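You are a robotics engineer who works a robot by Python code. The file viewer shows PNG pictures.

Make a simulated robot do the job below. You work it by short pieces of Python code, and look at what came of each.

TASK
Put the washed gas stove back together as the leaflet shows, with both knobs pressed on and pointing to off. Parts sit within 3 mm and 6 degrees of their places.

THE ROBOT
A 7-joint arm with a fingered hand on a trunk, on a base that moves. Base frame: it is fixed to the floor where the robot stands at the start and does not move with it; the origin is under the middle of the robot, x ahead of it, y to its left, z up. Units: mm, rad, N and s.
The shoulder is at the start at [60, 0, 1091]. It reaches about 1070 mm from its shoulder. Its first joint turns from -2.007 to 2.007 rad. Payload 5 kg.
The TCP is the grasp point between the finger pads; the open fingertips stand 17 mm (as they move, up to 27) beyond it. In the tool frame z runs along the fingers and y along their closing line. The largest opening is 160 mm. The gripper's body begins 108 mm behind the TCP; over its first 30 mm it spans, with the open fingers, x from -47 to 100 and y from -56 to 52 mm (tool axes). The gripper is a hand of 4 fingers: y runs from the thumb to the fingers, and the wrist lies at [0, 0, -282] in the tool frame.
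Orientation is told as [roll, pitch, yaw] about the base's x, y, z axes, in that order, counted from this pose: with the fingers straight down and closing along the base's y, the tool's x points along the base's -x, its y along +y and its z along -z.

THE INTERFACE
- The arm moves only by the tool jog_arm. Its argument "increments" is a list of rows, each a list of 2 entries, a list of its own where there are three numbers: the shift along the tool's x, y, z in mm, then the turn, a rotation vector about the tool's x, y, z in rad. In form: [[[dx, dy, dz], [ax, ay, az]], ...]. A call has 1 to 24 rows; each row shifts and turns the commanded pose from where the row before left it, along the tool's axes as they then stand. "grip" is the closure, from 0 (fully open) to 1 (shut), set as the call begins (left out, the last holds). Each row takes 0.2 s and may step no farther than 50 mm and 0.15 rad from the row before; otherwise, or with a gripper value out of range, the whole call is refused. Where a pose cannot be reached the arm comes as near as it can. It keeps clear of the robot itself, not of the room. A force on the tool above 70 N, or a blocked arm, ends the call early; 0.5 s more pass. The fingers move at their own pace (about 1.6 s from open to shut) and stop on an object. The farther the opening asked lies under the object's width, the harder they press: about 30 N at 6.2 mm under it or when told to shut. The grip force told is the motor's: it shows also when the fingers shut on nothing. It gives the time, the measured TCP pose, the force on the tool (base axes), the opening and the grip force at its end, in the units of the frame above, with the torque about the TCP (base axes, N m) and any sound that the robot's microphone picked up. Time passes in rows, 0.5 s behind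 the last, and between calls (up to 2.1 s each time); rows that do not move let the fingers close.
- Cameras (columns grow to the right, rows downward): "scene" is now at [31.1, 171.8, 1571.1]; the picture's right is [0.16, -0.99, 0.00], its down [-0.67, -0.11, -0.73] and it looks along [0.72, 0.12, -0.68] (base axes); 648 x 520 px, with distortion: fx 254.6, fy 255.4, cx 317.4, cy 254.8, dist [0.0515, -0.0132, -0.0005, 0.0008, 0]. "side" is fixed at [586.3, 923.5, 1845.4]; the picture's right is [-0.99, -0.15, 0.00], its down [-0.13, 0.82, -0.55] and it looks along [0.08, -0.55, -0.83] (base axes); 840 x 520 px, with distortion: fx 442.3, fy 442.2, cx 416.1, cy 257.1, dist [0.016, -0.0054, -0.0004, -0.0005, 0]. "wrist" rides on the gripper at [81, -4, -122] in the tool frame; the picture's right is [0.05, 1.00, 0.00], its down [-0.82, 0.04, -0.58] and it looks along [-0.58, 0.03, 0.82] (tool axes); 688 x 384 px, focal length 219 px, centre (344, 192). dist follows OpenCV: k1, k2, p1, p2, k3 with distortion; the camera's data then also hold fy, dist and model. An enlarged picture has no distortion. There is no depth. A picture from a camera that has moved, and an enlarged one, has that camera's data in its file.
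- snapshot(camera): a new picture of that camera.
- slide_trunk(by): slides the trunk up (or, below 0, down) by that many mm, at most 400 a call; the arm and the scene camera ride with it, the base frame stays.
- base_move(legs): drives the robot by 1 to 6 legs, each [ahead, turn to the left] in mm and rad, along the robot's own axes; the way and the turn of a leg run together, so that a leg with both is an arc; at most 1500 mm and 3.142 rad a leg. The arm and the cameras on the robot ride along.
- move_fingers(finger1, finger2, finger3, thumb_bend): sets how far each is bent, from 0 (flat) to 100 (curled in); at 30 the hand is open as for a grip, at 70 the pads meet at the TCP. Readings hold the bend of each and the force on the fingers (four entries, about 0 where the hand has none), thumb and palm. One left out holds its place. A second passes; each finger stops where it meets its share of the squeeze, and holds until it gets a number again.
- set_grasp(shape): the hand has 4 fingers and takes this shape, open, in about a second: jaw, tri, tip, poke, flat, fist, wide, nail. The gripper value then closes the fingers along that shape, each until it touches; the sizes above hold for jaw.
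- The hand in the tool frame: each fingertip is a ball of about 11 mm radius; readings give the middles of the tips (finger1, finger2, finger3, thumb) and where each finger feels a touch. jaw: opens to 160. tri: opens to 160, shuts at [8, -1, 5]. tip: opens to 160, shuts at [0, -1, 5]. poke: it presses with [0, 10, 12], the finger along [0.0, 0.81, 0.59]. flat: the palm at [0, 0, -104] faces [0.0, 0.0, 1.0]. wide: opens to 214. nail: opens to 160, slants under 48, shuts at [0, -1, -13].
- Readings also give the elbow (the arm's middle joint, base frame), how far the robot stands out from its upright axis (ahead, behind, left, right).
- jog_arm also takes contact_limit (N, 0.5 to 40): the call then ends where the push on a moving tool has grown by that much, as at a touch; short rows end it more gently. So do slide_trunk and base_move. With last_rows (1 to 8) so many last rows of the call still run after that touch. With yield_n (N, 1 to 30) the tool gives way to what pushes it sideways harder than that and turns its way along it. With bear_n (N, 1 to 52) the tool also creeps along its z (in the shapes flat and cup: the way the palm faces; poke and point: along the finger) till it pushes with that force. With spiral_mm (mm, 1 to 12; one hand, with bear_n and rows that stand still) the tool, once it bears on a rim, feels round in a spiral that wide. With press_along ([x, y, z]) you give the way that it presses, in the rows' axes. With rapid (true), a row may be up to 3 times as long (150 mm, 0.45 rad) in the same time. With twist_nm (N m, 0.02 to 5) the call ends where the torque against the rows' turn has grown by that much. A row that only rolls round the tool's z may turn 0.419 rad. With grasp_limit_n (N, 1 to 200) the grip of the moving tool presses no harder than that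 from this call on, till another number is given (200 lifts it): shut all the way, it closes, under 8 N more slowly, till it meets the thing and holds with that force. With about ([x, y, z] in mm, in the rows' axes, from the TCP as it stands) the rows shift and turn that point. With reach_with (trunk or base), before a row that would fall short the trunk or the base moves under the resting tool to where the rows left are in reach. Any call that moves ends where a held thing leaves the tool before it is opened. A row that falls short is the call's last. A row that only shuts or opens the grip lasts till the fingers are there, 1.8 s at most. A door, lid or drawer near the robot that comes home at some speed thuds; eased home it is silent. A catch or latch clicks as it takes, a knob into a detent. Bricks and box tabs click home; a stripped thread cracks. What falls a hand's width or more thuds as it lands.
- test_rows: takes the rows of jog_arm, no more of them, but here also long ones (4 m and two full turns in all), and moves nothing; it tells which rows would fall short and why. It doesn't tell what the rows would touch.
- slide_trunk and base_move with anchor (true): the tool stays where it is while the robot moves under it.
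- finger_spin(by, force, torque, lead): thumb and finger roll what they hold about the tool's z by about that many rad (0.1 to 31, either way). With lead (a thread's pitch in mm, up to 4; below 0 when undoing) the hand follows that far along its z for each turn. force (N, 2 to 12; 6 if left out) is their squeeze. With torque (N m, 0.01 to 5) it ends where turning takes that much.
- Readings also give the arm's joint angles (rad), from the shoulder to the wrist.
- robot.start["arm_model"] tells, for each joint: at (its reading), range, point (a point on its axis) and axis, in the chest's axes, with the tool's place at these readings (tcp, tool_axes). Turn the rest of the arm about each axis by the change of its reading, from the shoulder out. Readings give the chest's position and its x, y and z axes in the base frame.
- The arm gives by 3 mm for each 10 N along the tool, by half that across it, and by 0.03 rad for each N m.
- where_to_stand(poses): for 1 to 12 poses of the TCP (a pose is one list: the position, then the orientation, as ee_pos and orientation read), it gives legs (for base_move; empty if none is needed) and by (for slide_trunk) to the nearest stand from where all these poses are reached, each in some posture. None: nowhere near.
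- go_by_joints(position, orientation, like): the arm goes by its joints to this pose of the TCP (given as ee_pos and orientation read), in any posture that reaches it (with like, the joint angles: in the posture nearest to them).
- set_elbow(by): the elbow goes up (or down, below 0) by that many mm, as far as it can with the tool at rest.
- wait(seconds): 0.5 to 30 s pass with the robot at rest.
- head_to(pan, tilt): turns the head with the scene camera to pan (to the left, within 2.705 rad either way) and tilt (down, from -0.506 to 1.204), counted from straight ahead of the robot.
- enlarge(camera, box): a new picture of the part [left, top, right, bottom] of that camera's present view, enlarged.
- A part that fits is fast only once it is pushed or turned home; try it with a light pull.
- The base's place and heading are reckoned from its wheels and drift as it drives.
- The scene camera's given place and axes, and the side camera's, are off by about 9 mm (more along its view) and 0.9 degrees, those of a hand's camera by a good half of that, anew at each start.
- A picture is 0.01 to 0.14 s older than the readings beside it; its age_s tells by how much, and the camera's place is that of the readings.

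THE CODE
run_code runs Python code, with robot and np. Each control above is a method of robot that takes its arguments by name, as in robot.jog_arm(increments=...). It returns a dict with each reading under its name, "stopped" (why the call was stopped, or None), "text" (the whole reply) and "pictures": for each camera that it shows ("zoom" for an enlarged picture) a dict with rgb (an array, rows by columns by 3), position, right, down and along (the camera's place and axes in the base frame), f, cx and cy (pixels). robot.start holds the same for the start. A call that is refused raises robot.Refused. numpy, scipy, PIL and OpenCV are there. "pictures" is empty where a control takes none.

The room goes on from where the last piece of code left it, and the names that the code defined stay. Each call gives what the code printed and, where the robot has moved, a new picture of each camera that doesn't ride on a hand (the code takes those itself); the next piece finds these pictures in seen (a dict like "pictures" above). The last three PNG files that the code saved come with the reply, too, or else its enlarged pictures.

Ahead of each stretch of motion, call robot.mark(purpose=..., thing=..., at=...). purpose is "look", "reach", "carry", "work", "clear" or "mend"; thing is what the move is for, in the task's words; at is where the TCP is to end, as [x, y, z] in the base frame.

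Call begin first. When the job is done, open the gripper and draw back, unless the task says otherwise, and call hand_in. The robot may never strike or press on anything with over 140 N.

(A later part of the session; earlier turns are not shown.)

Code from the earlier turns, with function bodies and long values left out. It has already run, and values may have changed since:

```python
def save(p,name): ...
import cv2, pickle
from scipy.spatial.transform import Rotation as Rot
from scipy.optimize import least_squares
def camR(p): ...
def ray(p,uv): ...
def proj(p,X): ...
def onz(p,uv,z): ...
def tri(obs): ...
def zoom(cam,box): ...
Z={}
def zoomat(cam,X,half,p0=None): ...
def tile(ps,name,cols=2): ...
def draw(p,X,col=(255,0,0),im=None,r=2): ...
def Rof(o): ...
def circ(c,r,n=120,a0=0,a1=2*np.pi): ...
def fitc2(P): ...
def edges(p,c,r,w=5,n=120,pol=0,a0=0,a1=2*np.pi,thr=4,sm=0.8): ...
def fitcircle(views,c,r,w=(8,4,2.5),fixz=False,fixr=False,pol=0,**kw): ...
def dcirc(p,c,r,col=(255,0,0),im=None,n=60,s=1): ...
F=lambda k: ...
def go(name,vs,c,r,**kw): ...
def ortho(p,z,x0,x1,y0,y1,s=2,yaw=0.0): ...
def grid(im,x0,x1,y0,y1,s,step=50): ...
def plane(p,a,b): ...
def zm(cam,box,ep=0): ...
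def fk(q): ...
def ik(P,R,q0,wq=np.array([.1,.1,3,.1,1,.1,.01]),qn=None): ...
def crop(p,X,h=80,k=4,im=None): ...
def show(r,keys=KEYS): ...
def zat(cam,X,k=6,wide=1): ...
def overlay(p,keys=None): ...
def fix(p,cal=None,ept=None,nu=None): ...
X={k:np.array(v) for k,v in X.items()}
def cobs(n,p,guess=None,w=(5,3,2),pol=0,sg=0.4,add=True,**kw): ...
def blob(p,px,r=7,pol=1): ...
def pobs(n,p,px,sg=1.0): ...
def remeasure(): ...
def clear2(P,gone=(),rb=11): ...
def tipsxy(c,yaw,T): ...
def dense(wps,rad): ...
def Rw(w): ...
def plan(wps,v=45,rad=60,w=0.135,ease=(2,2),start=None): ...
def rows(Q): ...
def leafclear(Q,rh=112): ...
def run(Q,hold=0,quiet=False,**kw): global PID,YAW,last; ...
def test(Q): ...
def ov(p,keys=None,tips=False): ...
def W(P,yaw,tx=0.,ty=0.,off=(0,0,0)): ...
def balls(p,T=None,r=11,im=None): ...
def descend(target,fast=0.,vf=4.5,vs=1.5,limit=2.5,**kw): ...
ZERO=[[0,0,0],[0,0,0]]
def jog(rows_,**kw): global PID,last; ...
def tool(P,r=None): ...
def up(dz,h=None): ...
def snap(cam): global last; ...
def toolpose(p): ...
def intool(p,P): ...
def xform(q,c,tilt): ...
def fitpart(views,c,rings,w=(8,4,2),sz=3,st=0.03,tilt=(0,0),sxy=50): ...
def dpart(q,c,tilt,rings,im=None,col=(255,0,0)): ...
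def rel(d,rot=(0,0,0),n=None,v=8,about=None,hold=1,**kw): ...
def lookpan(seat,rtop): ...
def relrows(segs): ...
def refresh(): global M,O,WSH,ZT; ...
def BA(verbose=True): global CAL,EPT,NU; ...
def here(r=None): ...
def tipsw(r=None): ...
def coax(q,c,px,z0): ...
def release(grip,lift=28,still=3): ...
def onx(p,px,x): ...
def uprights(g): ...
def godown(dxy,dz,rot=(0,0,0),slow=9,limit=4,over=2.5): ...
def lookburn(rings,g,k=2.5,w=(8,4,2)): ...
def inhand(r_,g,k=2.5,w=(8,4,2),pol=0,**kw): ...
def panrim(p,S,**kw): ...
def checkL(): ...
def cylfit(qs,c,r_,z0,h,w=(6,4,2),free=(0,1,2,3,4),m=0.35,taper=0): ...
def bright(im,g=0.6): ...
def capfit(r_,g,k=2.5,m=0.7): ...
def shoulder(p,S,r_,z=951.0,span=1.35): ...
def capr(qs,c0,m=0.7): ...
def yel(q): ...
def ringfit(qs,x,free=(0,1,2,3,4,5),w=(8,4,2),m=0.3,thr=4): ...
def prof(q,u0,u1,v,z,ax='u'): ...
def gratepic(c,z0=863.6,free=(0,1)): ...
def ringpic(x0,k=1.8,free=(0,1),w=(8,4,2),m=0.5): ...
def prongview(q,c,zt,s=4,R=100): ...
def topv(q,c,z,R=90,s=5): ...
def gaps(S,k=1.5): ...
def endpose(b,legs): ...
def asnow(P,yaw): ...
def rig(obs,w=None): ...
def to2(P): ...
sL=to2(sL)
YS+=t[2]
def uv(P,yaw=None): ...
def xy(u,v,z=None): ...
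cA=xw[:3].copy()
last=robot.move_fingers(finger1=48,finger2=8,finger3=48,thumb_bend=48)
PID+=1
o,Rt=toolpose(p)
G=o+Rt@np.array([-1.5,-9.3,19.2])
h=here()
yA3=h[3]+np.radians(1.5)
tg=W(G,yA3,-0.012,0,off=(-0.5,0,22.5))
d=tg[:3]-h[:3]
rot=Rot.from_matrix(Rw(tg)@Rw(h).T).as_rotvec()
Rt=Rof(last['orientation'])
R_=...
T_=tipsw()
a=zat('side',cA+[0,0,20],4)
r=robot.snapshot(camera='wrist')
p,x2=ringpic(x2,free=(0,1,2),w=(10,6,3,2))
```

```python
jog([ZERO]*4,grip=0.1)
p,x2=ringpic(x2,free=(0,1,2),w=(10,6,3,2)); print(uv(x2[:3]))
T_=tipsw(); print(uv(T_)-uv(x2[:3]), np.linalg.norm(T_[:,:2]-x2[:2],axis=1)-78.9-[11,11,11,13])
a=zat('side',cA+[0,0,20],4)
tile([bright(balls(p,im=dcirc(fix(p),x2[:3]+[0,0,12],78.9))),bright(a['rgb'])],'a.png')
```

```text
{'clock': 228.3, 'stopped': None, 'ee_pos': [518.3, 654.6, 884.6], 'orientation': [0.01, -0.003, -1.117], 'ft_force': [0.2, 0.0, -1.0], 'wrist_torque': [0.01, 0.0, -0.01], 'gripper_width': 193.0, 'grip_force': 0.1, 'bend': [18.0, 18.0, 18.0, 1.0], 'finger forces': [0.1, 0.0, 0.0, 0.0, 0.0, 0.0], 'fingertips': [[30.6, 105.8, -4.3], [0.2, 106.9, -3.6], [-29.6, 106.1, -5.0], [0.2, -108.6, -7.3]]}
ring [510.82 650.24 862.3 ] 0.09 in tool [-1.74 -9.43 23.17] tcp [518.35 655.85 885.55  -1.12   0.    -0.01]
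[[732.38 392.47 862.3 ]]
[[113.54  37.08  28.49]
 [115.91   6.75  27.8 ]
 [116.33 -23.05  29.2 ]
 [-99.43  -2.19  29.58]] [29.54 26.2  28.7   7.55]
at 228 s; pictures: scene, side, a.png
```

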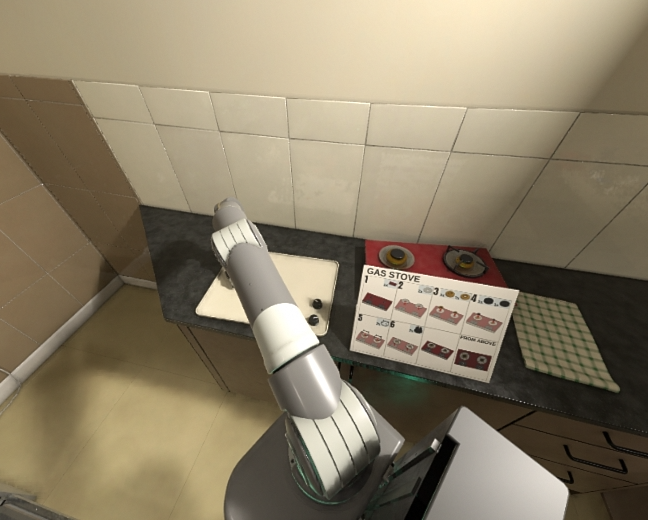

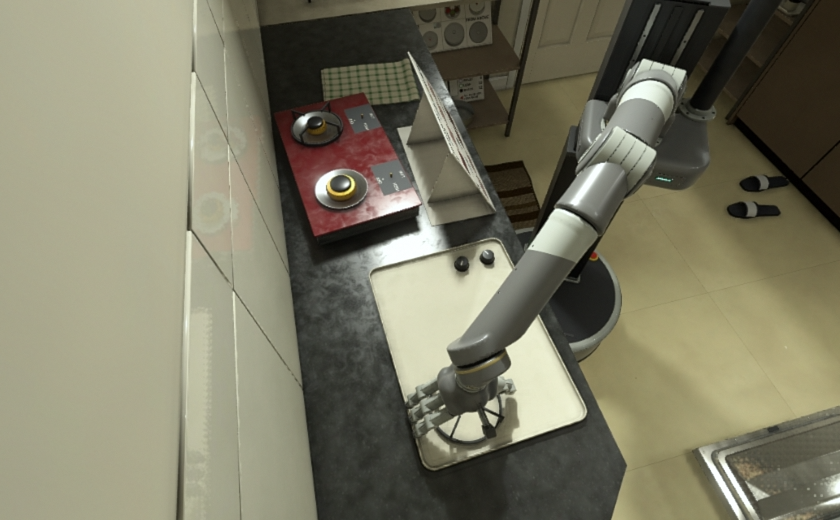

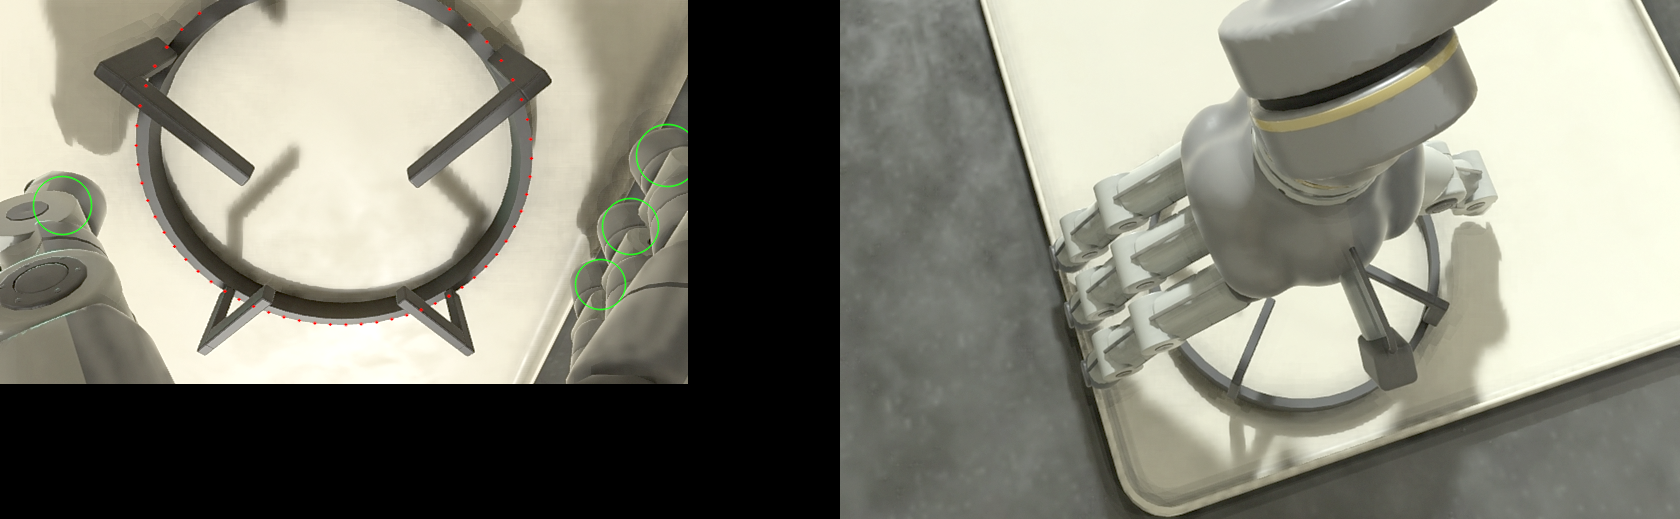

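```python
robot.mark(purpose='reach',thing='left grate',at=[511,650,880])
o,Rt=toolpose(p); G=o+Rt@np.array([-1.6,-9.4,23.2]); h=here()
tg=W(G,h[3],-0.012,0,off=(-0.7,-0.5,17.8)); d=tg[:3]-h[:3]; print(d)
jog(relrows([([d[0],d[1],0],2),([0,0,d[2]],3)]),grip=0.21)
p,x2=ringpic(x2,free=(0,1,2)); g=intool(p,x2[:3])[0]; tips=np.array(last['fingertips'])
if abs(g[1]+0.5)<2.5 and 16<g[2]<19.5 and tips[3,1]>-101 and last['ft_force'][2]<4:
    jog(relrows([([0,0,18.2-g[2]],2)])+[ZERO]*6,grip=0.5,grasp_limit_n=20)
    if last['grip_force']>12 and last['gripper_width']>140 and last['finger forces'][4]>10:
        robot.mark(purpose='carry',thing='left grate',at=[float(sL[0]),float(sL[1]),945])
        jog(relrows([([0,0,6],2),([0,0,18],2)]))
    x2[:3]=here()[:3]+Rw(here())@np.array([-1,0,18.5]); p,x2=ringpic(x2,free=(0,1,2))
a=zat('side',cA+[0,0,20],4)
tile([bright(balls(p,im=dcirc(fix(p),x2[:3]+[0,0,12],78.9))),bright(a['rgb'])],'a.png')
```

```text
[-7.61 -4.72 -5.48]
{'clock': 229.8, 'stopped': None, 'ee_pos': [511.1, 649.1, 879.1], 'orientation': [0.01, -0.003, -1.117], 'ft_force': [0.5, 0.0, 0.1], 'wrist_torque': [-0.01, 0.01, 0.02], 'gripper_width': 164.5, 'grip_force': 0.1, 'bend': [27.0, 26.0, 26.0, 26.0], 'finger forces': [0.1, 0.0, 0.0, 0.0, 0.1, 0.0], 'fingertips': [[29.7, 94.2, 3.9], [-0.6, 93.9, 3.9], [-29.2, 94.4, 3.9], [-0.4, -97.3, 2.1]]}
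ring [510.34 649.39 861.69] 0.08 in tool [-0.66 -0.31 17.95] tcp [510.18 650.02 879.64  -1.11   0.01  -0.01]
{'clock': 231.7, 'stopped': None, 'ee_pos': [510.2, 649.4, 881.7], 'orientation': [0.008, -0.001, -1.119], 'ft_force': [-0.4, 0.7, 3.2], 'wrist_torque': [0.02, 0.02, -0.04], 'gripper_width': 144.2, 'grip_force': 19.6, 'bend': [36.0, 34.0, 36.0, 33.0], 'finger forces': [6.9, 7.8, 6.6, 0.0, 20.8, 0.0], 'fingertips': [[30.2, 78.2, 6.8], [0.2, 84.0, 6.4], [-30.3, 78.3, 6.4], [0.0, -91.3, 3.0]], 'touch': [[29.2, 73.5, 9.2], [1.3, 74.8, 5.1], [-25.8, 73.3, 6.4], [-2.8, -82.0, 4.2]]}
{'clock': 232.9, 'stopped': None, 'ee_pos': [510.5, 649.6, 902.7], 'orientation': [0.01, -0.001, -1.117], 'ft_force': [-0.1, 0.1, -3.0], 'wrist_torque': [-0.01, -0.02, 0.0], 'gripper_width': 143.6, 'grip_force': 19.7, 'bend': [36.0, 34.0, 36.0, 33.0], 'finger forces': [6.1, 8.4, 6.2, 0.1, 20.2, 0.0], 'fingertips': [[30.2, 78.2, 6.8], [0.2, 84.0, 6.4], [-30.3, 78.3, 6.4], [0.0, -91.3, 3.0]], 'touch': [[28.0, 69.8, 7.5], [1.0, 74.5, 4.6], [-25.9, 71.5, 6.0], [-1.0, -82.0, 3.6]]}
ring [508.27 647.71 885.23] 0.14 in tool [-1.06 -2.81 18.35] tcp [510.15 649.82 903.61  -1.12   0.    -0.01]
at 233 s; pictures: scene, side, a.png
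```

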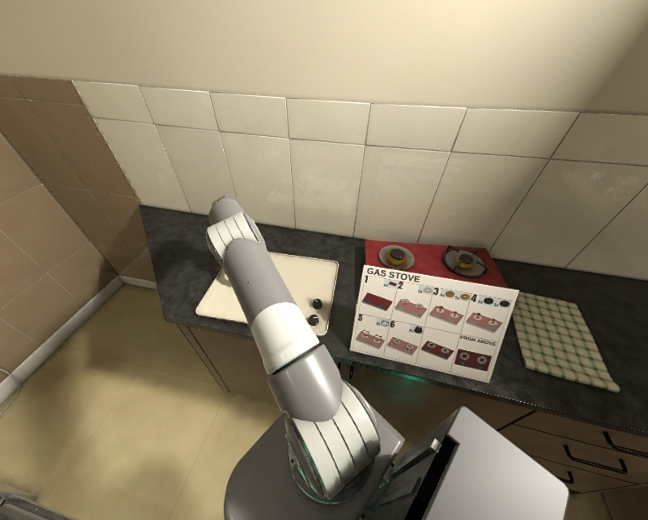

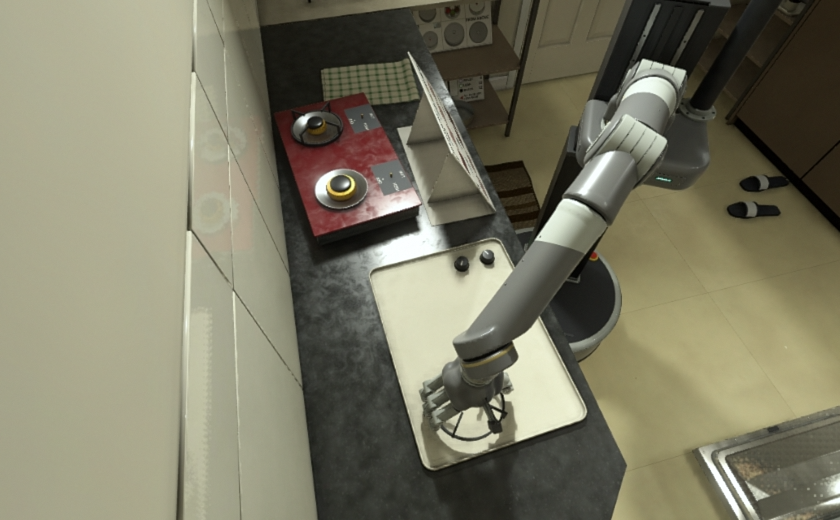

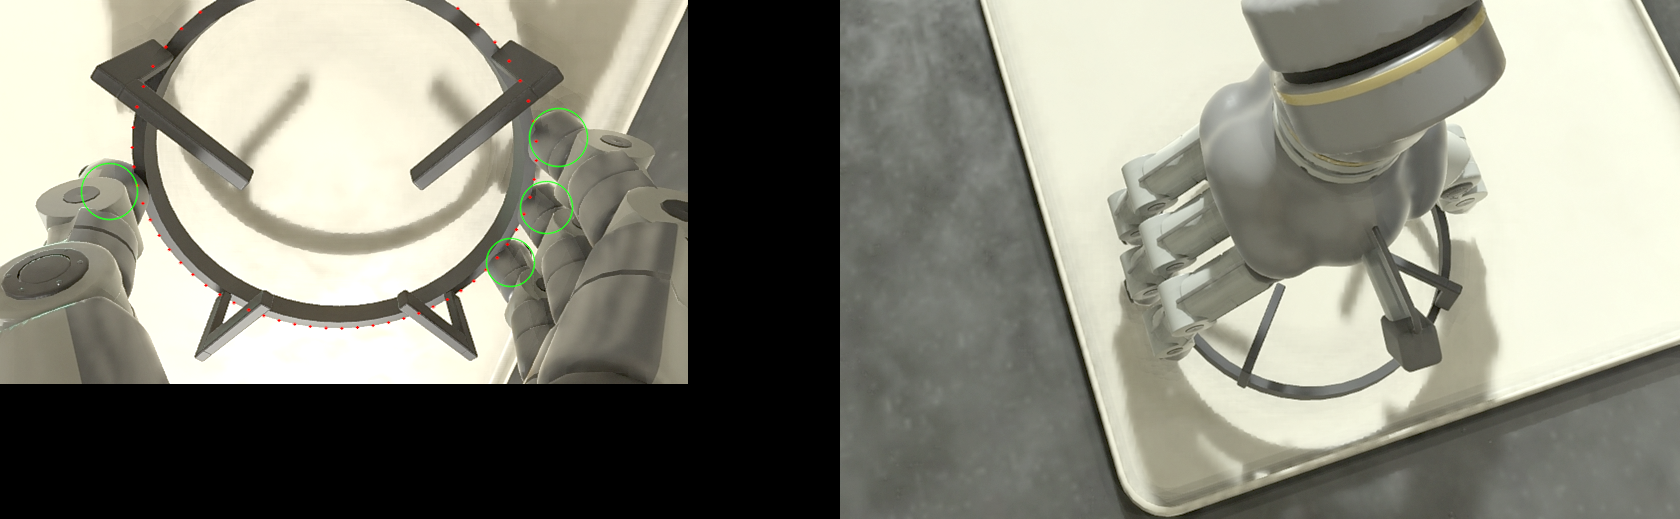

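```python
q=fix(p); zt=x2[2]+43.7
Pp=onz(q,[(95,72),(560,70),(197,357),(475,357)],zt); d=Pp[:,:2]-x2[:2]; an=np.degrees(np.arctan2(d[:,1],d[:,0])); print(an,np.hypot(*d.T))
dev=(an-np.degrees(YS)-45+45)%90-45; print(dev)
gOff=intool(p,x2[:3])[0]; yG=here()[3]-np.radians(dev.mean()); print(yG,gOff)
T=W([sL[0],sL[1],951],yG,-0.008,0,off=gOff)
wp=[up(70), W(xy(850,-30,1008),yG-0.02,-0.008), up(42,T), T]
Q=plan(wp,v=42,rad=[55,100,45],ease=(2,3)); test(Q); print(np.c_[uv(Q[:,:3]),Q[:,3]*100].round(0))
```

```text
[ 164.92   73.82 -106.28  -16.31] [83.14 83.26 84.34 85.02]
[-1.33 -2.43 -2.53 -2.56]
-1.0764195076825656 [-1.06 -2.81 18.35]
20 rows; leaflet clearance 117.5 | every row is in reach
[[ 732.  392.  904. -112.]
 [ 732.  392.  917. -112.]
 [ 733.  388.  945. -111.]
 [ 740.  361.  973. -111.]
 [ 751.  322.  979. -111.]
 [ 762.  282.  983. -111.]
 [ 774.  242.  986. -111.]
 [ 785.  203.  989. -111.]
 [ 796.  163.  992. -110.]
 [ 807.  123.  996. -110.]
 [ 818.   83.  999. -110.]
 [ 829.   43. 1002. -110.]
 [ 840.    3. 1005. -110.]
 [ 851.  -37. 1007. -109.]
 [ 862.  -77. 1008. -109.]
 [ 872. -117. 1009. -109.]
 [ 882. -157. 1010. -108.]
 [ 892. -197. 1010. -108.]
 [ 899. -224.  999. -108.]
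 [ 901. -231.  980. -108.]
 [ 901. -231.  969. -108.]]
at 233 s; pictures: scene, side
```

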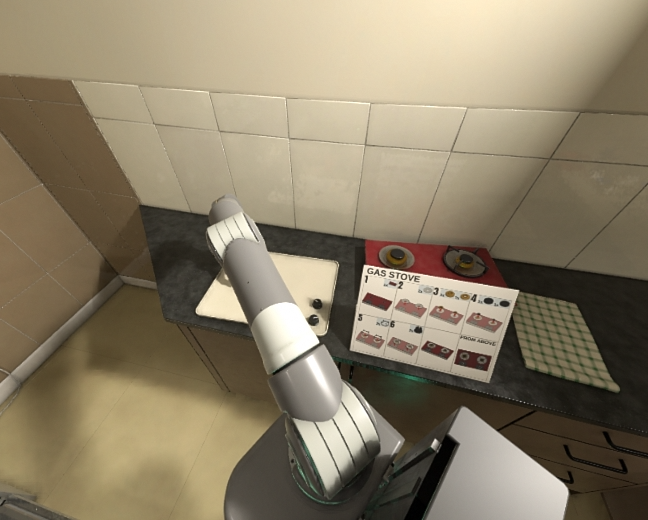

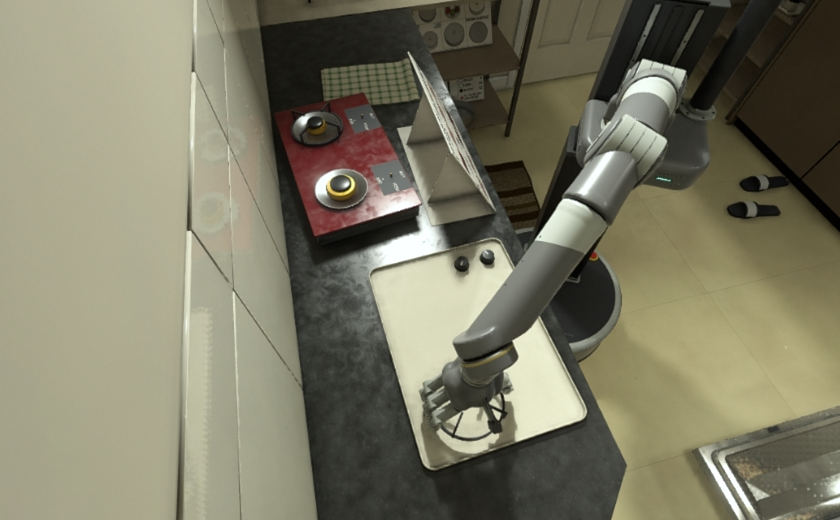

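```python
run(Q)
x2[:3]=here()[:3]+Rw(here())@gOff
p,x2=ringpic(x2,k=1.5,free=(0,1,2))
pr=panrim(p,sL); sh=shoulder(p,sL,37.3)
q=fix(p); a=zat('side',sL,6)
xs,e=ringfit([fix(a)],x2,(0,1),w=(6,3,2)); ps=fitcircle([fix(a)],[sL[0],sL[1],938.3],71.5,fixz=True,w=(6,3,2),pol=-1); print('side ring',xs[:3],e,'pan',ps[:3])
tile([prongview(q,x2,x2[2]+43.7),prongview(fix(a),x2,x2[2]+43.7)],'a.png')
im=dcirc(q,x2[:3]+[0,0,12],78.9); im=dcirc(q,pr,71.3,(0,255,0),im)
tile([cv2.resize(bright(im),None,fx=1.4,fy=1.4),bright(a['rgb'])],'b.png')
```

```text
{'clock': 237.4, 'stopped': None, 'ee_pos': [915.9, 145.7, 967.0], 'orientation': [0.01, 0.003, -1.074], 'ft_force': [0.0, -0.4, -3.5], 'wrist_torque': [0.04, -0.01, 0.04], 'gripper_width': 144.1, 'grip_force': 19.8, 'bend': [37.0, 34.0, 37.0, 33.0], 'finger forces': [5.3, 8.4, 6.0, 0.0, 18.8, 0.1], 'fingertips': [[30.3, 76.6, 6.6], [-0.4, 82.2, 7.4], [-30.5, 76.5, 6.9], [-0.1, -91.8, 2.8]], 'joint angles': [1.127, 1.096, -0.257, 0.874, -0.148, 1.405, -0.782], 'elbow': [537.6, 90.5, 1358.3], 'robot x, y, heading': [183.9, -74.0, 1.458], 'chest position': [185.2, -76.5, 1213.5]}
err [ 0.78 -0.75 -2.37] [ 2.4  3.6 -0.3] mrad
ring [914.16 143.02 943.95] 0.3 in tool [-3.69 -3.56 22.36] tcp [915.39 147.77 966.36  -1.07   0.01  -0.01]
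pan rim [911.4 145.3 938.3] d 139.73 res 0.18 n 96
shoulder [912.45 144.38 951.  ] r 37.56 res 0.03 112
  fixed r [912.27 144.63 951.  ] 0.06
side ring [914.76 141.03 943.95] 0.31 pan (array([913.13, 143.57, 938.3 ]), np.float64(72.02378096555701), 0.14927382474958506)
at 237 s; pictures: scene, side, a.png, b.png
```

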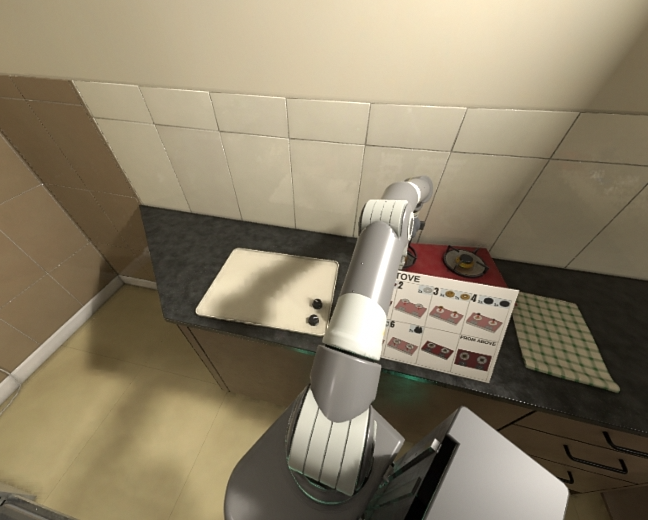

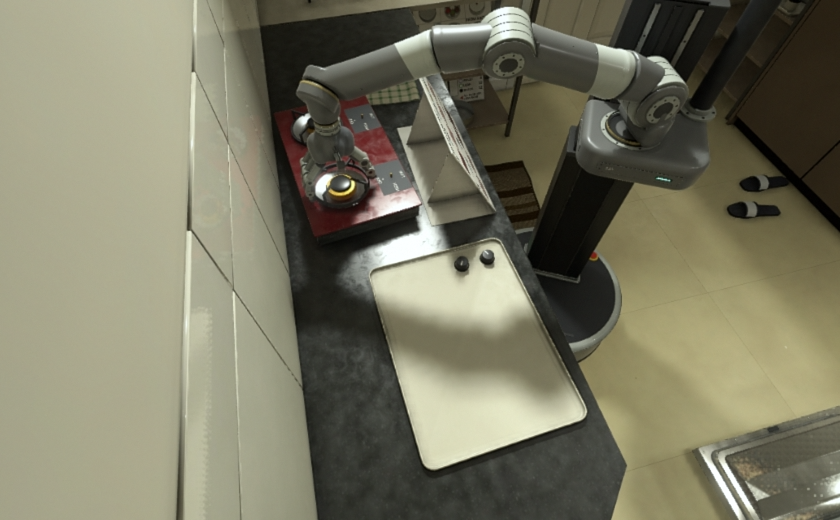

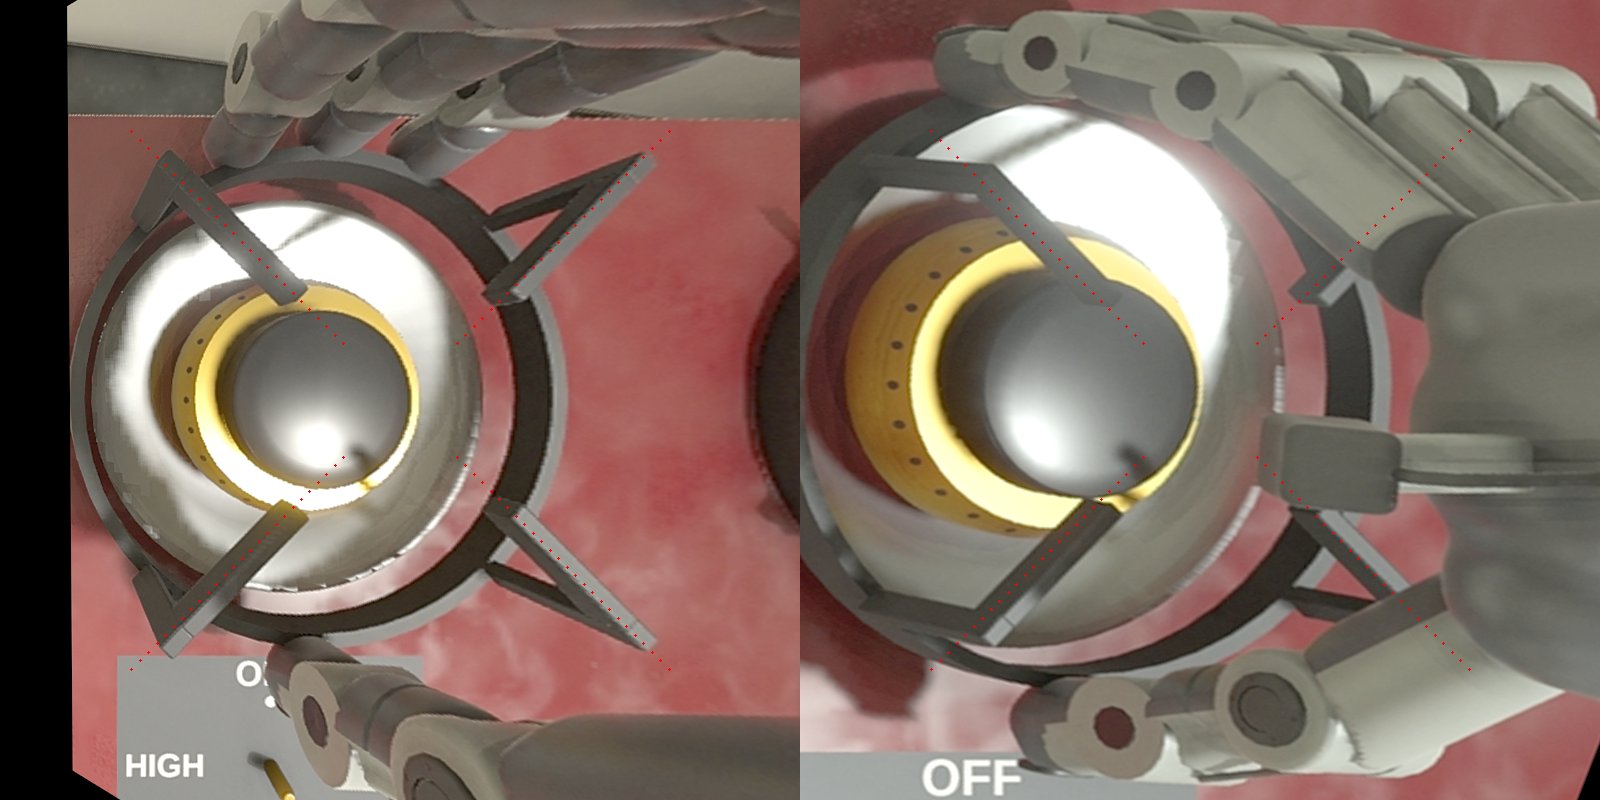

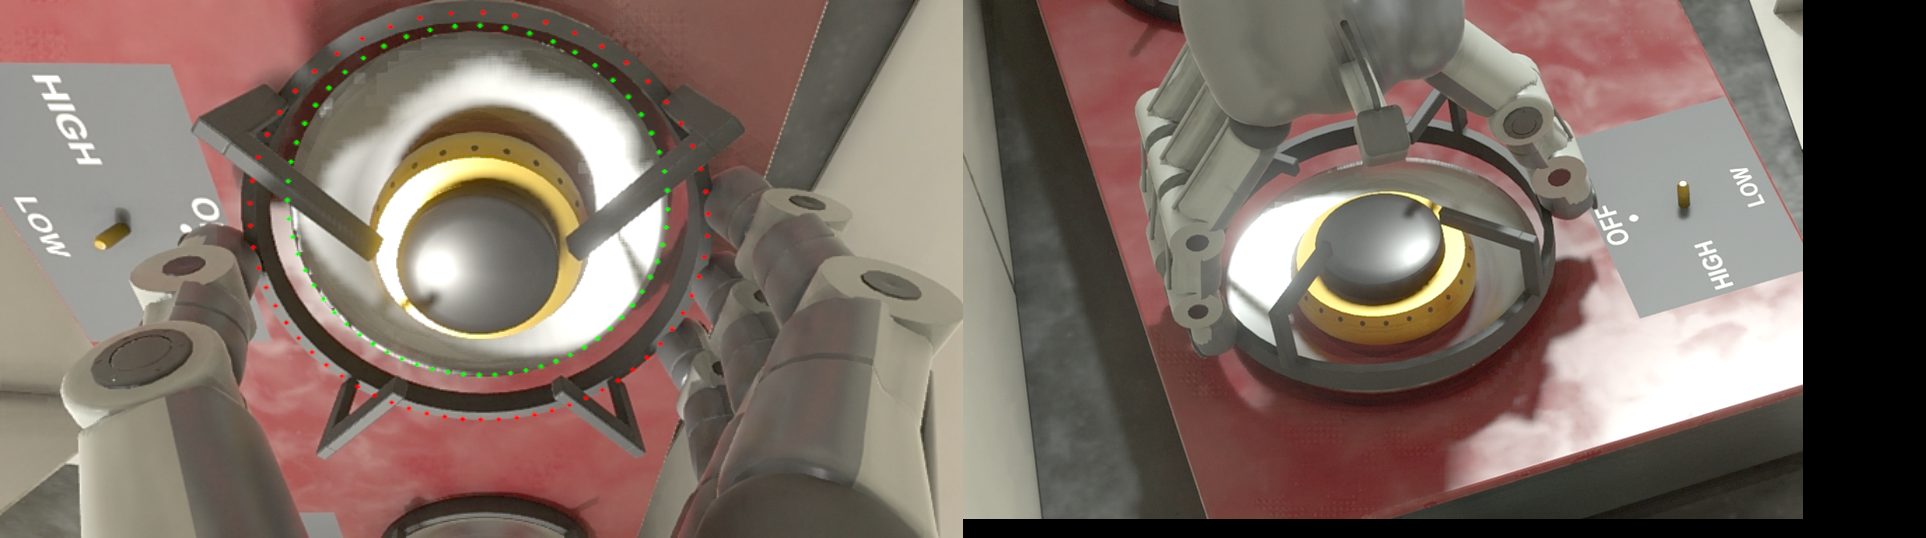

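```python
o,Rt=toolpose(p)
x3=x2.copy(); x3[:3]=o+Rt@np.array([-1.06,-3.3,18.6])
print('predicted',x3[:3])
for qq,n in((q,'wrist'),(fix(a),'side')):
    r1=fitcircle([qq],x3[:3]+[0,0,12],74.5,fixz=True,w=(4,2,1.5),pol=0); r2=fitcircle([qq],x3[:3]+[0,0,12],78.9,fixz=True,w=(4,2,1.5),pol=0); print(n,r1[:3],r2[:3])
# prong ends (picked in the top view at z=987.65)
u0,v0=uv(x2[:2],YS)[0]; px=np.array([(168,154),(648,157),(648,645),(167,652)],float)
U=u0+100-px[:,1]/4; V=v0+100-px[:,0]/4; Pw=np.c_[U*np.cos(YS)-V*np.sin(YS),U*np.sin(YS)+V*np.cos(YS),np.full(4,x2[2]+43.7)]
P2=onz(q,proj(q,Pw),x3[2]+43.7); print(P2.mean(0),np.hypot(*(P2-P2.mean(0))[:,:2].T),intool(p,P2.mean(0)),'at pick',intool(dict(p,**{}),P2.mean(0)))
print('pick: prong centre - ring centre',Pp.mean(0)[:2]-np.array([508.27,647.71]))
im=dcirc(q,x3[:3]+[0,0,12],78.9); im=dcirc(q,x3[:3]+[0,0,12],74.5,im=im); im=dcirc(q,[912.3,144.6,938.3],71.5,(0,255,0),im)
qa=fix(a); im2=dcirc(qa,x3[:3]+[0,0,12],78.9); im2=dcirc(qa,x3[:3],78.9,im=im2); im2=dcirc(qa,[913.1,143.6,938.3],71.8,(0,255,0),im2)
tile([cv2.resize(bright(im),None,fx=1.4,fy=1.4),bright(im2)],'b.png')
```

```text
predicted [913.11 145.42 947.73]
wrist (array([912.24, 145.99, 959.73]), np.float64(73.59306745307853), 0.17773639382492945) (array([911.97, 145.96, 959.73]), np.float64(78.42711013182635), 0.19601831135776848)
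side (array([913.3 , 144.1 , 959.73]), np.float64(73.8076345620422), 0.26007727513054135) (array([912.98, 143.93, 959.73]), np.float64(78.17463264444012), 0.18847703411119454)
[913.32 143.81 991.43] [83.26 82.82 82.48 83.77] [[ -2.37  -3.48 -25.11]] at pick [[ -2.37  -3.48 -25.11]]
pick: prong centre - ring centre [ 0.22 -0.81]
at 237 s; pictures: b.png
```

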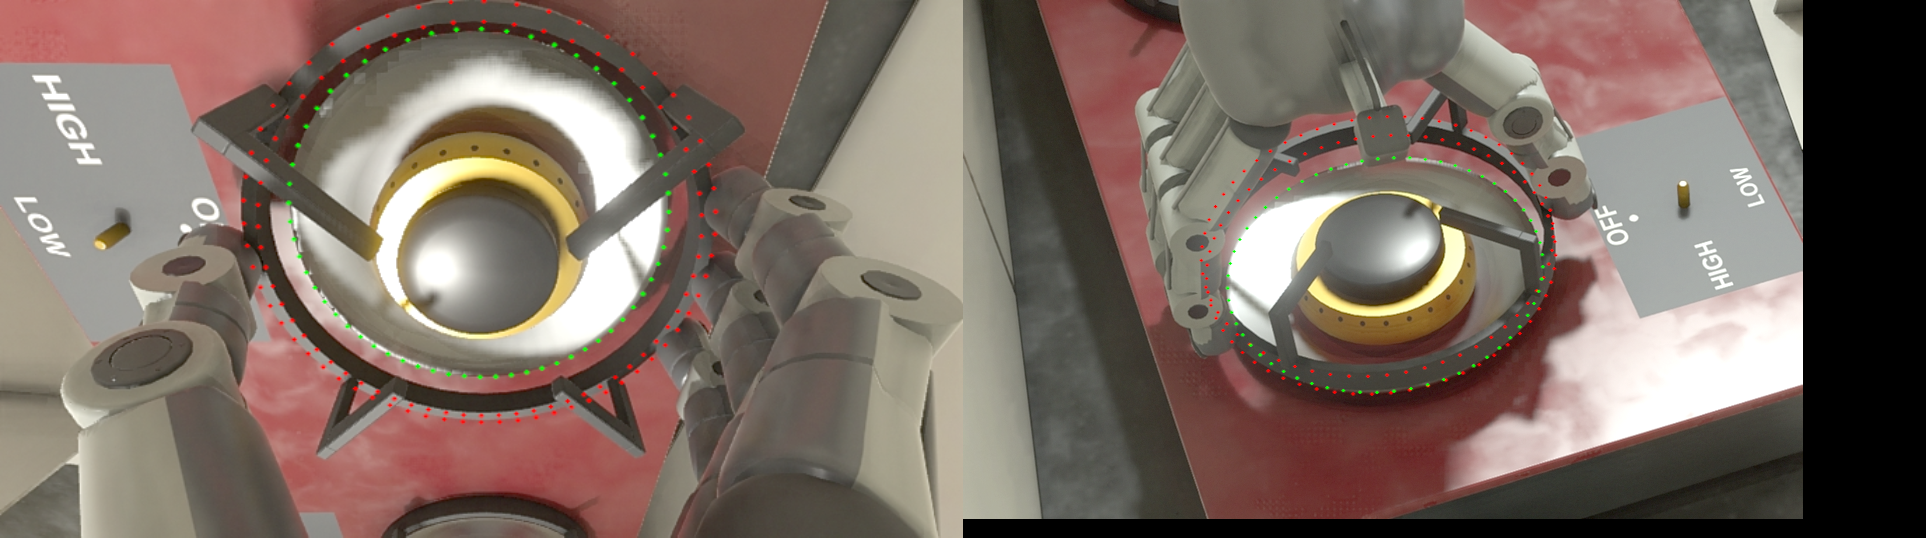

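```python
jog(relrows([([0,-0.5,-6],2),([0,0,-11],4),([0,0,-7],6)]),contact_limit=4.5)
q,qa=gaps(sL)
tile([topv(q,sL,938.8,s=4),topv(qa,sL,938.8,s=4)],'a.png')
```

```text
{'clock': 240.4, 'stopped': "stopped in row 12: the force on the tool changed by as much as was asked; the commanded pose now lies on the row's line, as far along as the tool got", 'ee_pos': [916.0, 146.0, 944.8], 'orientation': [0.01, 0.001, -1.074], 'ft_force': [1.5, 0.2, -1.0], 'wrist_torque': [-0.06, -0.08, 0.03], 'gripper_width': 144.1, 'grip_force': 19.7, 'bend': [37.0, 34.0, 37.0, 33.0], 'finger forces': [5.3, 8.1, 6.5, 0.0, 18.5, 0.0], 'fingertips': [[30.0, 75.9, 6.9], [-0.4, 82.2, 7.4], [-30.5, 76.5, 6.9], [-0.1, -91.8, 2.8]], 'touch': [[27.9, 67.8, 7.5], [0.6, 74.0, 6.3], [-27.2, 71.2, 8.9], [-1.1, -83.2, 4.1]]}
pan [913.55 143.29 938.3 ] 71.0 ring [914.12 144.08 939.  ] 73.5 ring-pan [0.57 0.78]
pan [913.42 143.54 938.3 ] 72.0 ring [914.   143.98 939.  ] 74.2 ring-pan [0.58 0.45]
at 240 s; pictures: scene, side, a.png
```

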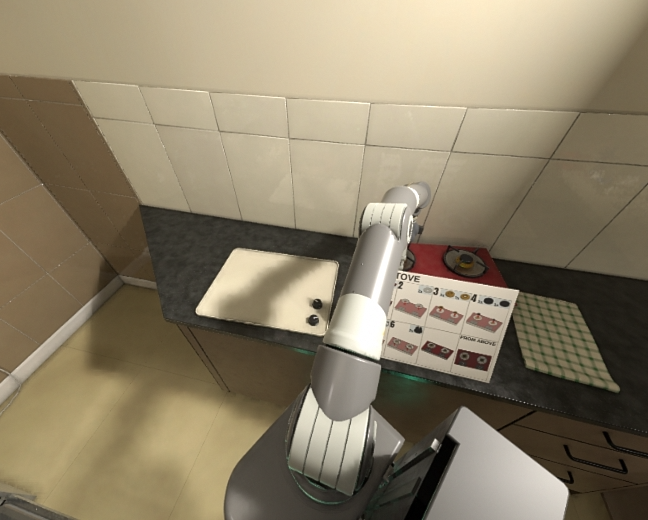

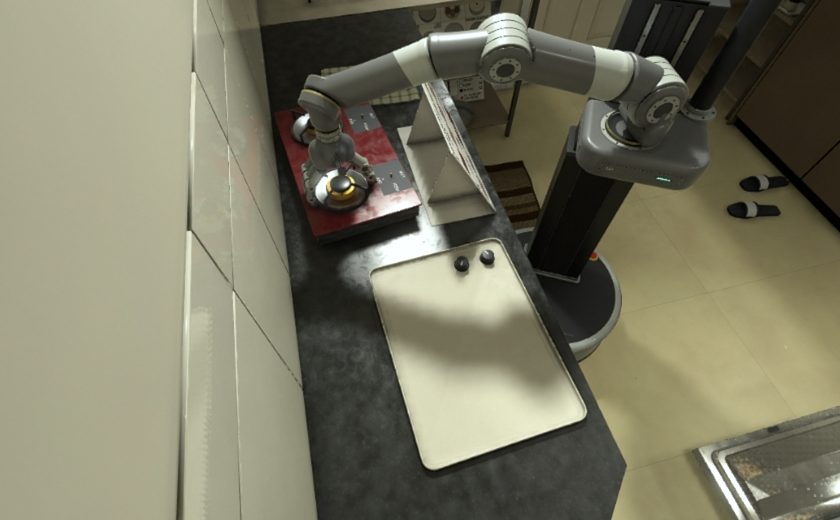

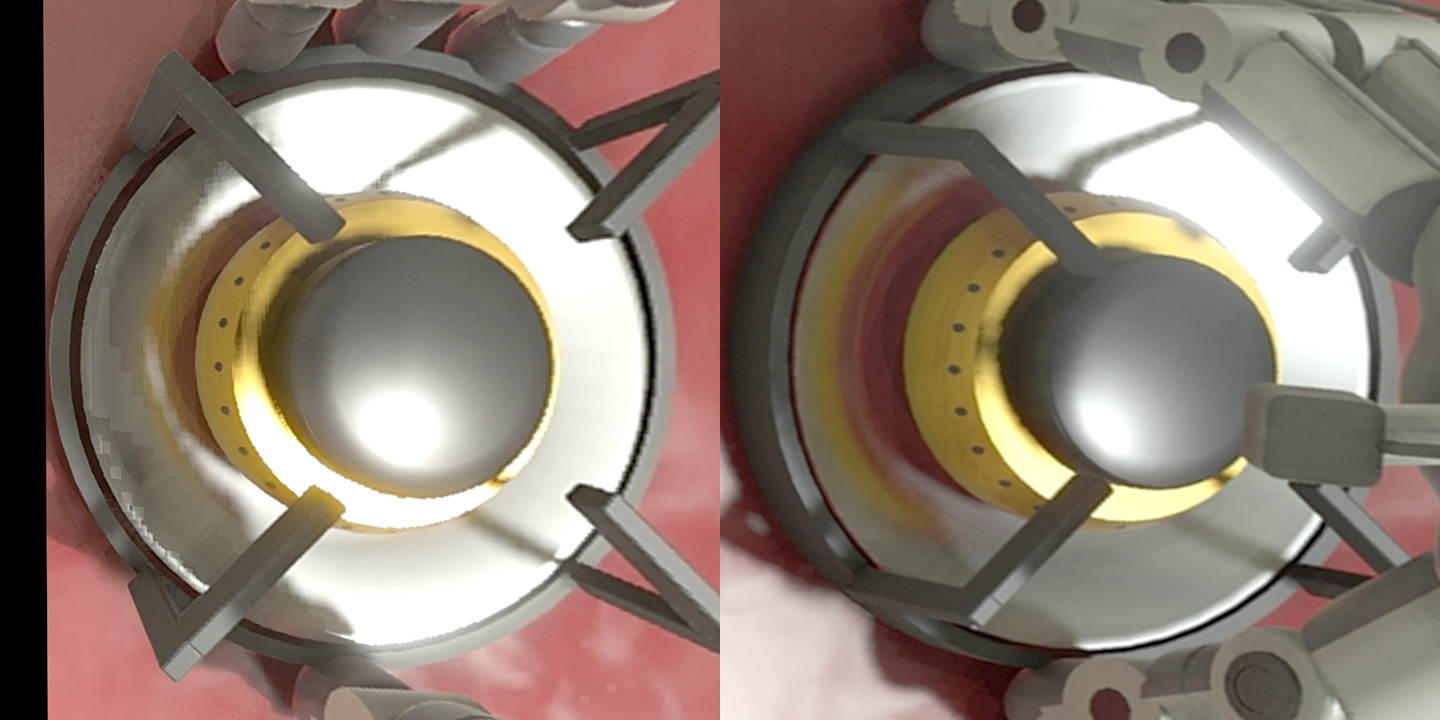

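```python
robot.mark(purpose='clear',thing='left grate',at=[905,160,1012])
jog(relrows([([-0.4,-0.4,0],1)])+[ZERO]*2,grasp_limit_n=4)
jog([ZERO]*5+relrows([([0,0,5],1),([0,0,18],1),([0,0,24],1),([-10,12,20],1)]),grip=0.19)
q,qa=gaps(sL,2.2)
a=zm('side',[272,145,412,232],1)
tile([prongview(qa,sL,970.7),bright(a['rgb'])],'a.png')
for k in('lTL','lTR','lBL','lBR','lfoot','cFL','cBR','dotL','dotR'): print(k,uv(X[k]))
```

```text
{'clock': 241.5, 'stopped': None, 'ee_pos': [916.8, 145.4, 944.6], 'orientation': [0.008, 0.003, -1.074], 'ft_force': [0.3, -0.1, -3.0], 'wrist_torque': [-0.01, 0.06, 0.02], 'gripper_width': 144.5, 'grip_force': 4.8, 'bend': [36.0, 34.0, 36.0, 33.0], 'finger forces': [1.9, 3.1, 2.2, 0.0, 6.4, 0.0], 'fingertips': [[29.9, 78.0, 6.8], [-0.2, 83.9, 7.0], [-30.5, 77.8, 6.7], [-0.1, -91.8, 2.8]], 'touch': [[28.1, 68.3, 7.2], [1.5, 74.7, 6.3], [-26.3, 71.1, 6.9], [-0.6, -82.0, 4.6]]}
{'clock': 245.0, 'stopped': None, 'ee_pos': [905.6, 157.9, 1012.6], 'orientation': [0.012, 0.001, -1.074], 'ft_force': [-0.4, -0.2, -0.1], 'wrist_torque': [-0.02, 0.0, 0.01], 'gripper_width': 171.5, 'grip_force': 0.0, 'bend': [25.0, 25.0, 26.0, 17.0], 'finger forces': [0.0, 0.1, 0.0, 0.0, 0.0, 0.1], 'fingertips': [[29.8, 97.1, 3.4], [0.0, 97.2, 2.0], [-30.0, 96.9, 2.5], [-0.5, -99.8, -0.5]]}
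pan [912.63 142.54 938.3 ] 71.8 ring [913.13 143.33 939.  ] 74.2 ring-pan [0.5 0.8]
pan [913.37 143.53 938.3 ] 72.0 ring [914.1  144.01 939.  ] 74.3 ring-pan [0.73 0.48]
lTL [[ 630.6  -103.71 1124.36]]
lTR [[ 636.66 -522.89 1124.37]]
lBL [[ 481.14 -105.12  864.6 ]]
lBR [[ 486.91 -524.54  864.53]]
lfoot [[ 673.96 -103.03  862.67]]
cFL [[ 693.72 -133.67  927.12]]
cBR [[1057.6  -607.54  927.18]]
dotL [[ 779.21 -248.42  927.42]]
dotR [[ 814.8  -515.99  927.31]]
at 245 s; pictures: scene, side, a.png
```

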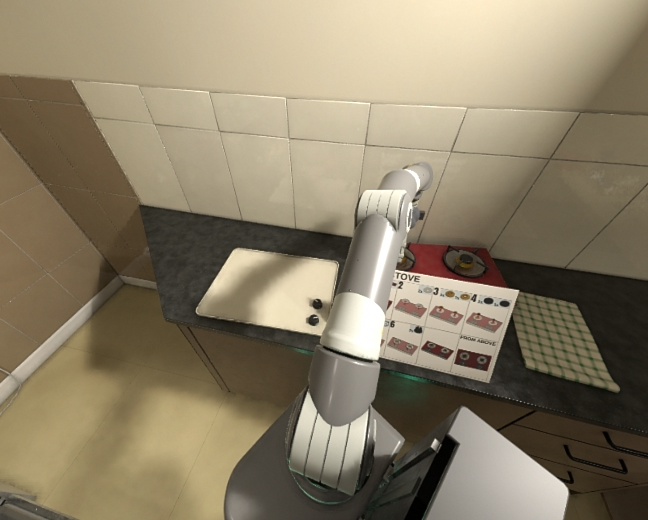

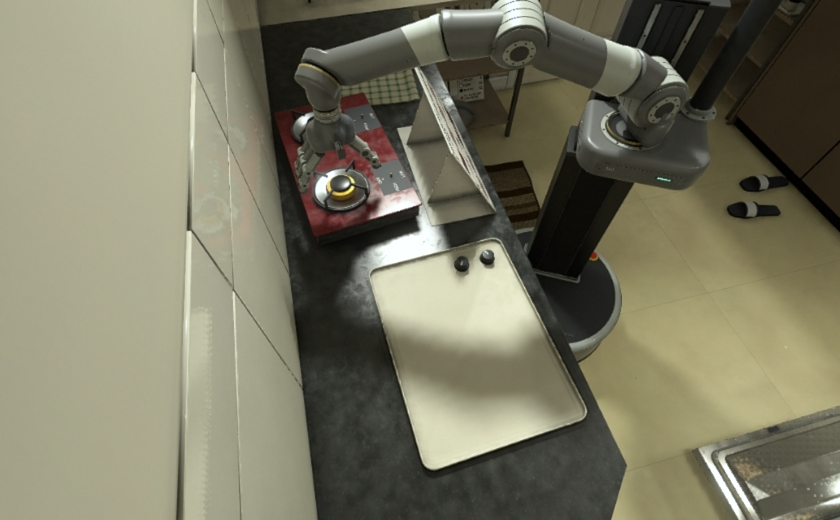

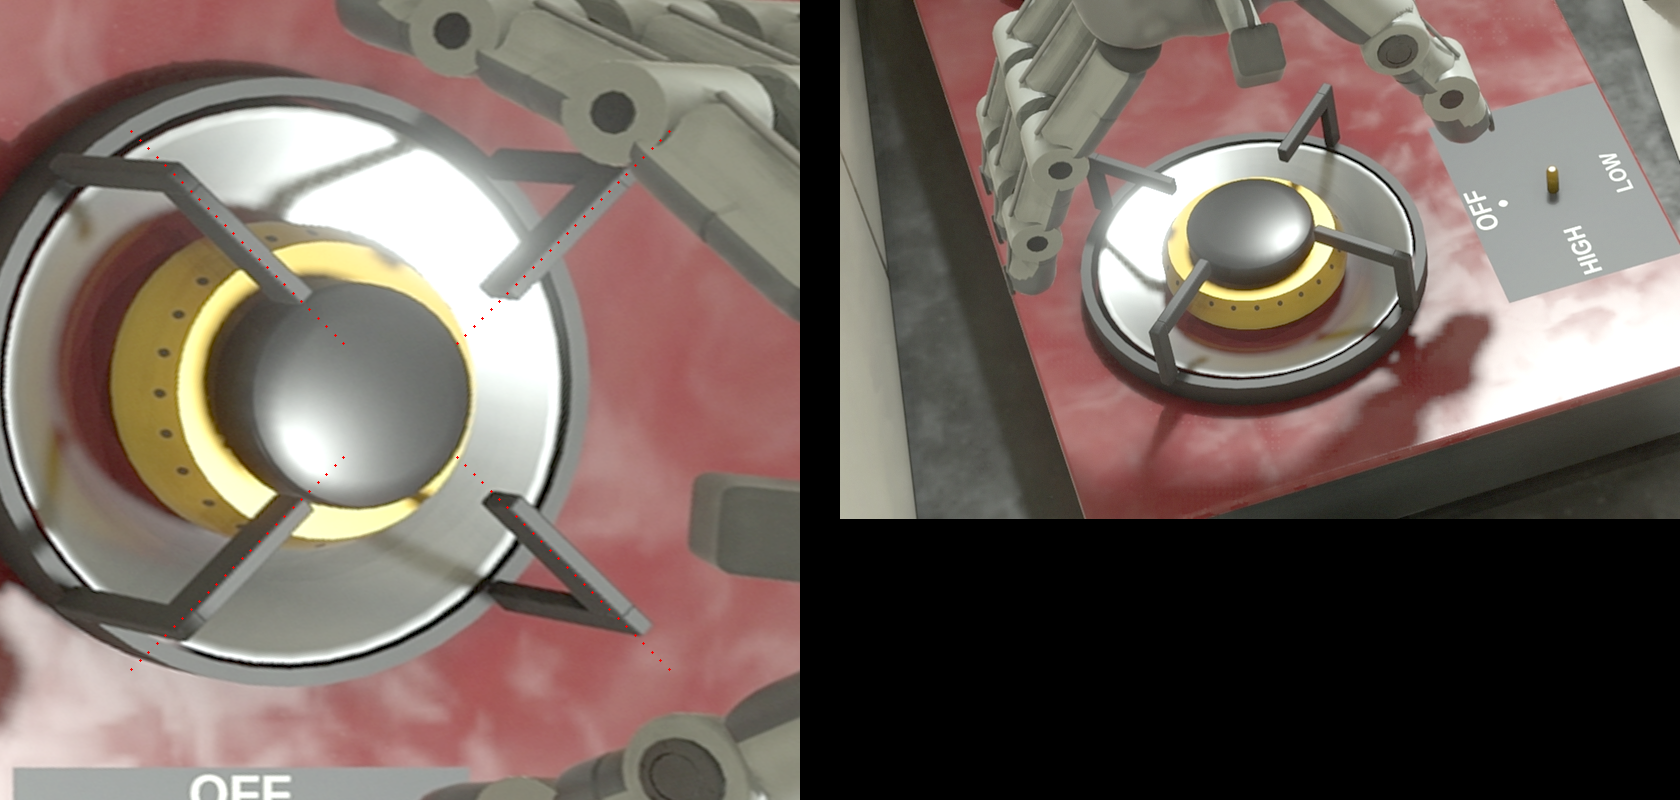

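```python
snap('wrist'); Z['stL_w2']=zat('wrist',(X['stemL']+X['dotL'])/2,6)
from scipy import ndimage as ndi
def blob(q,P,R=30,lo=0.5):
    """centre (px) of the bright spot near the projection of P"""
    c=proj(q,P)[0]; im=q['rgb'].astype(float)[...,2]; x0,y0=int(c[0]-R),int(c[1]-R); s=im[max(y0,0):y0+2*R,max(x0,0):x0+2*R]
    bg=np.median(s); m=s>bg+lo*(s.max()-bg); L,n=ndi.label(m); cs=np.array(ndi.center_of_mass(m,L,range(1,n+1)))[:,::-1]+[max(x0,0),max(y0,0)]
    ar=ndi.sum(m,L,range(1,n+1)); ok=np.where(ar>8)[0]; i=ok[np.argmin(np.linalg.norm(cs[ok]-c,axis=1))]; return cs[i],ar[i]
def stemaxis(q,S,z0=927.6):
    """fit a vertical pin's outline: mask of the brass colour"""
    im=q['rgb'].astype(float); y=(im[...,0]-im[...,2])/(im[...,0]+im[...,2]+20)
    def sil(x):
        pts=np.vstack([circ([x[0],x[1],z0],x[2],24),circ([x[0],x[1],x[3]-1.5],x[2],24),circ([x[0],x[1],x[3]],x[2]-0.9,24)])
        return cv2.convexHull(proj(q,pts).astype(np.float32))
    c=proj(q,[S[0],S[1],934])[0]; m=(y>0.14).astype(np.uint8); m=ndi.binary_fill_holes(ndi.binary_closing(m,iterations=2)); L,n=ndi.label(m); k=L[int(c[1]),int(c[0])]
    cnt=max(cv2.findContours((L==k).astype(np.uint8),cv2.RETR_EXTERNAL,cv2.CHAIN_APPROX_NONE)[0],key=len)[:,0].astype(float)
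    f=lambda x:np.array([cv2.pointPolygonTest(h_,(float(a_),float(b_)),True)-0.5 for h_ in [sil(x)] for a_,b_ in cnt])
    s=least_squares(f,[S[0],S[1],2.9,941],diff_step=None,x_scale=1,jac=lambda x:np.array([(f(x+e*0.05)-f(x-e*0.05))/0.1 for e in np.eye(4)]).T,loss='soft_l1')
    return s.x,float(np.median(abs(s.fun)))
for k,S,D in(('stL_w2','stemL','dotL'),('stL_s','stemL','dotL'),('stR_w','stemR','dotR'),('stR_s','stemR','dotR')):
    qq=F(k); b,ar=blob(qq,X[D],25); Dw=onz(qq,[b],927.6)[0]; xs,e=stemaxis(qq,X[S]); print(k,'dot',Dw,ar,'stem',xs,round(e,2),'dot-stem (stove axes)',uv(Dw[:2]-xs[:2],YS))
s=zm('side',[380,40,520,240],2)
tile([bright(Z['stL_w2']['rgb']),bright(Z['stR_w']['rgb']),bright(s['rgb'])],'a.png')
```

```text
stL_w2 dot [810.22  81.65 927.6 ] 410.0 stem [779.28  40.04  26.52 929.05] 26.03 dot-stem (stove axes) [[48.04 19.53]]
stL_s dot [810.97  81.94 927.6 ] 45.0 stem [789.25  69.32   2.66 941.11] 0.34 dot-stem (stove axes) [[25.11 -0.48]]
stR_w dot [ 950.51 -148.37  927.6 ] 399.0 stem [ 929.08 -161.14    2.84  941.76] 0.29 dot-stem (stove axes) [[24.94 -0.21]]
stR_s dot [ 950.65 -148.35  927.6 ] 31.0 stem [ 981.06 -118.16  154.65  929.1 ] 35.73 dot-stem (stove axes) [[-41.66 -10.04]]
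at 245 s; pictures: a.png
```

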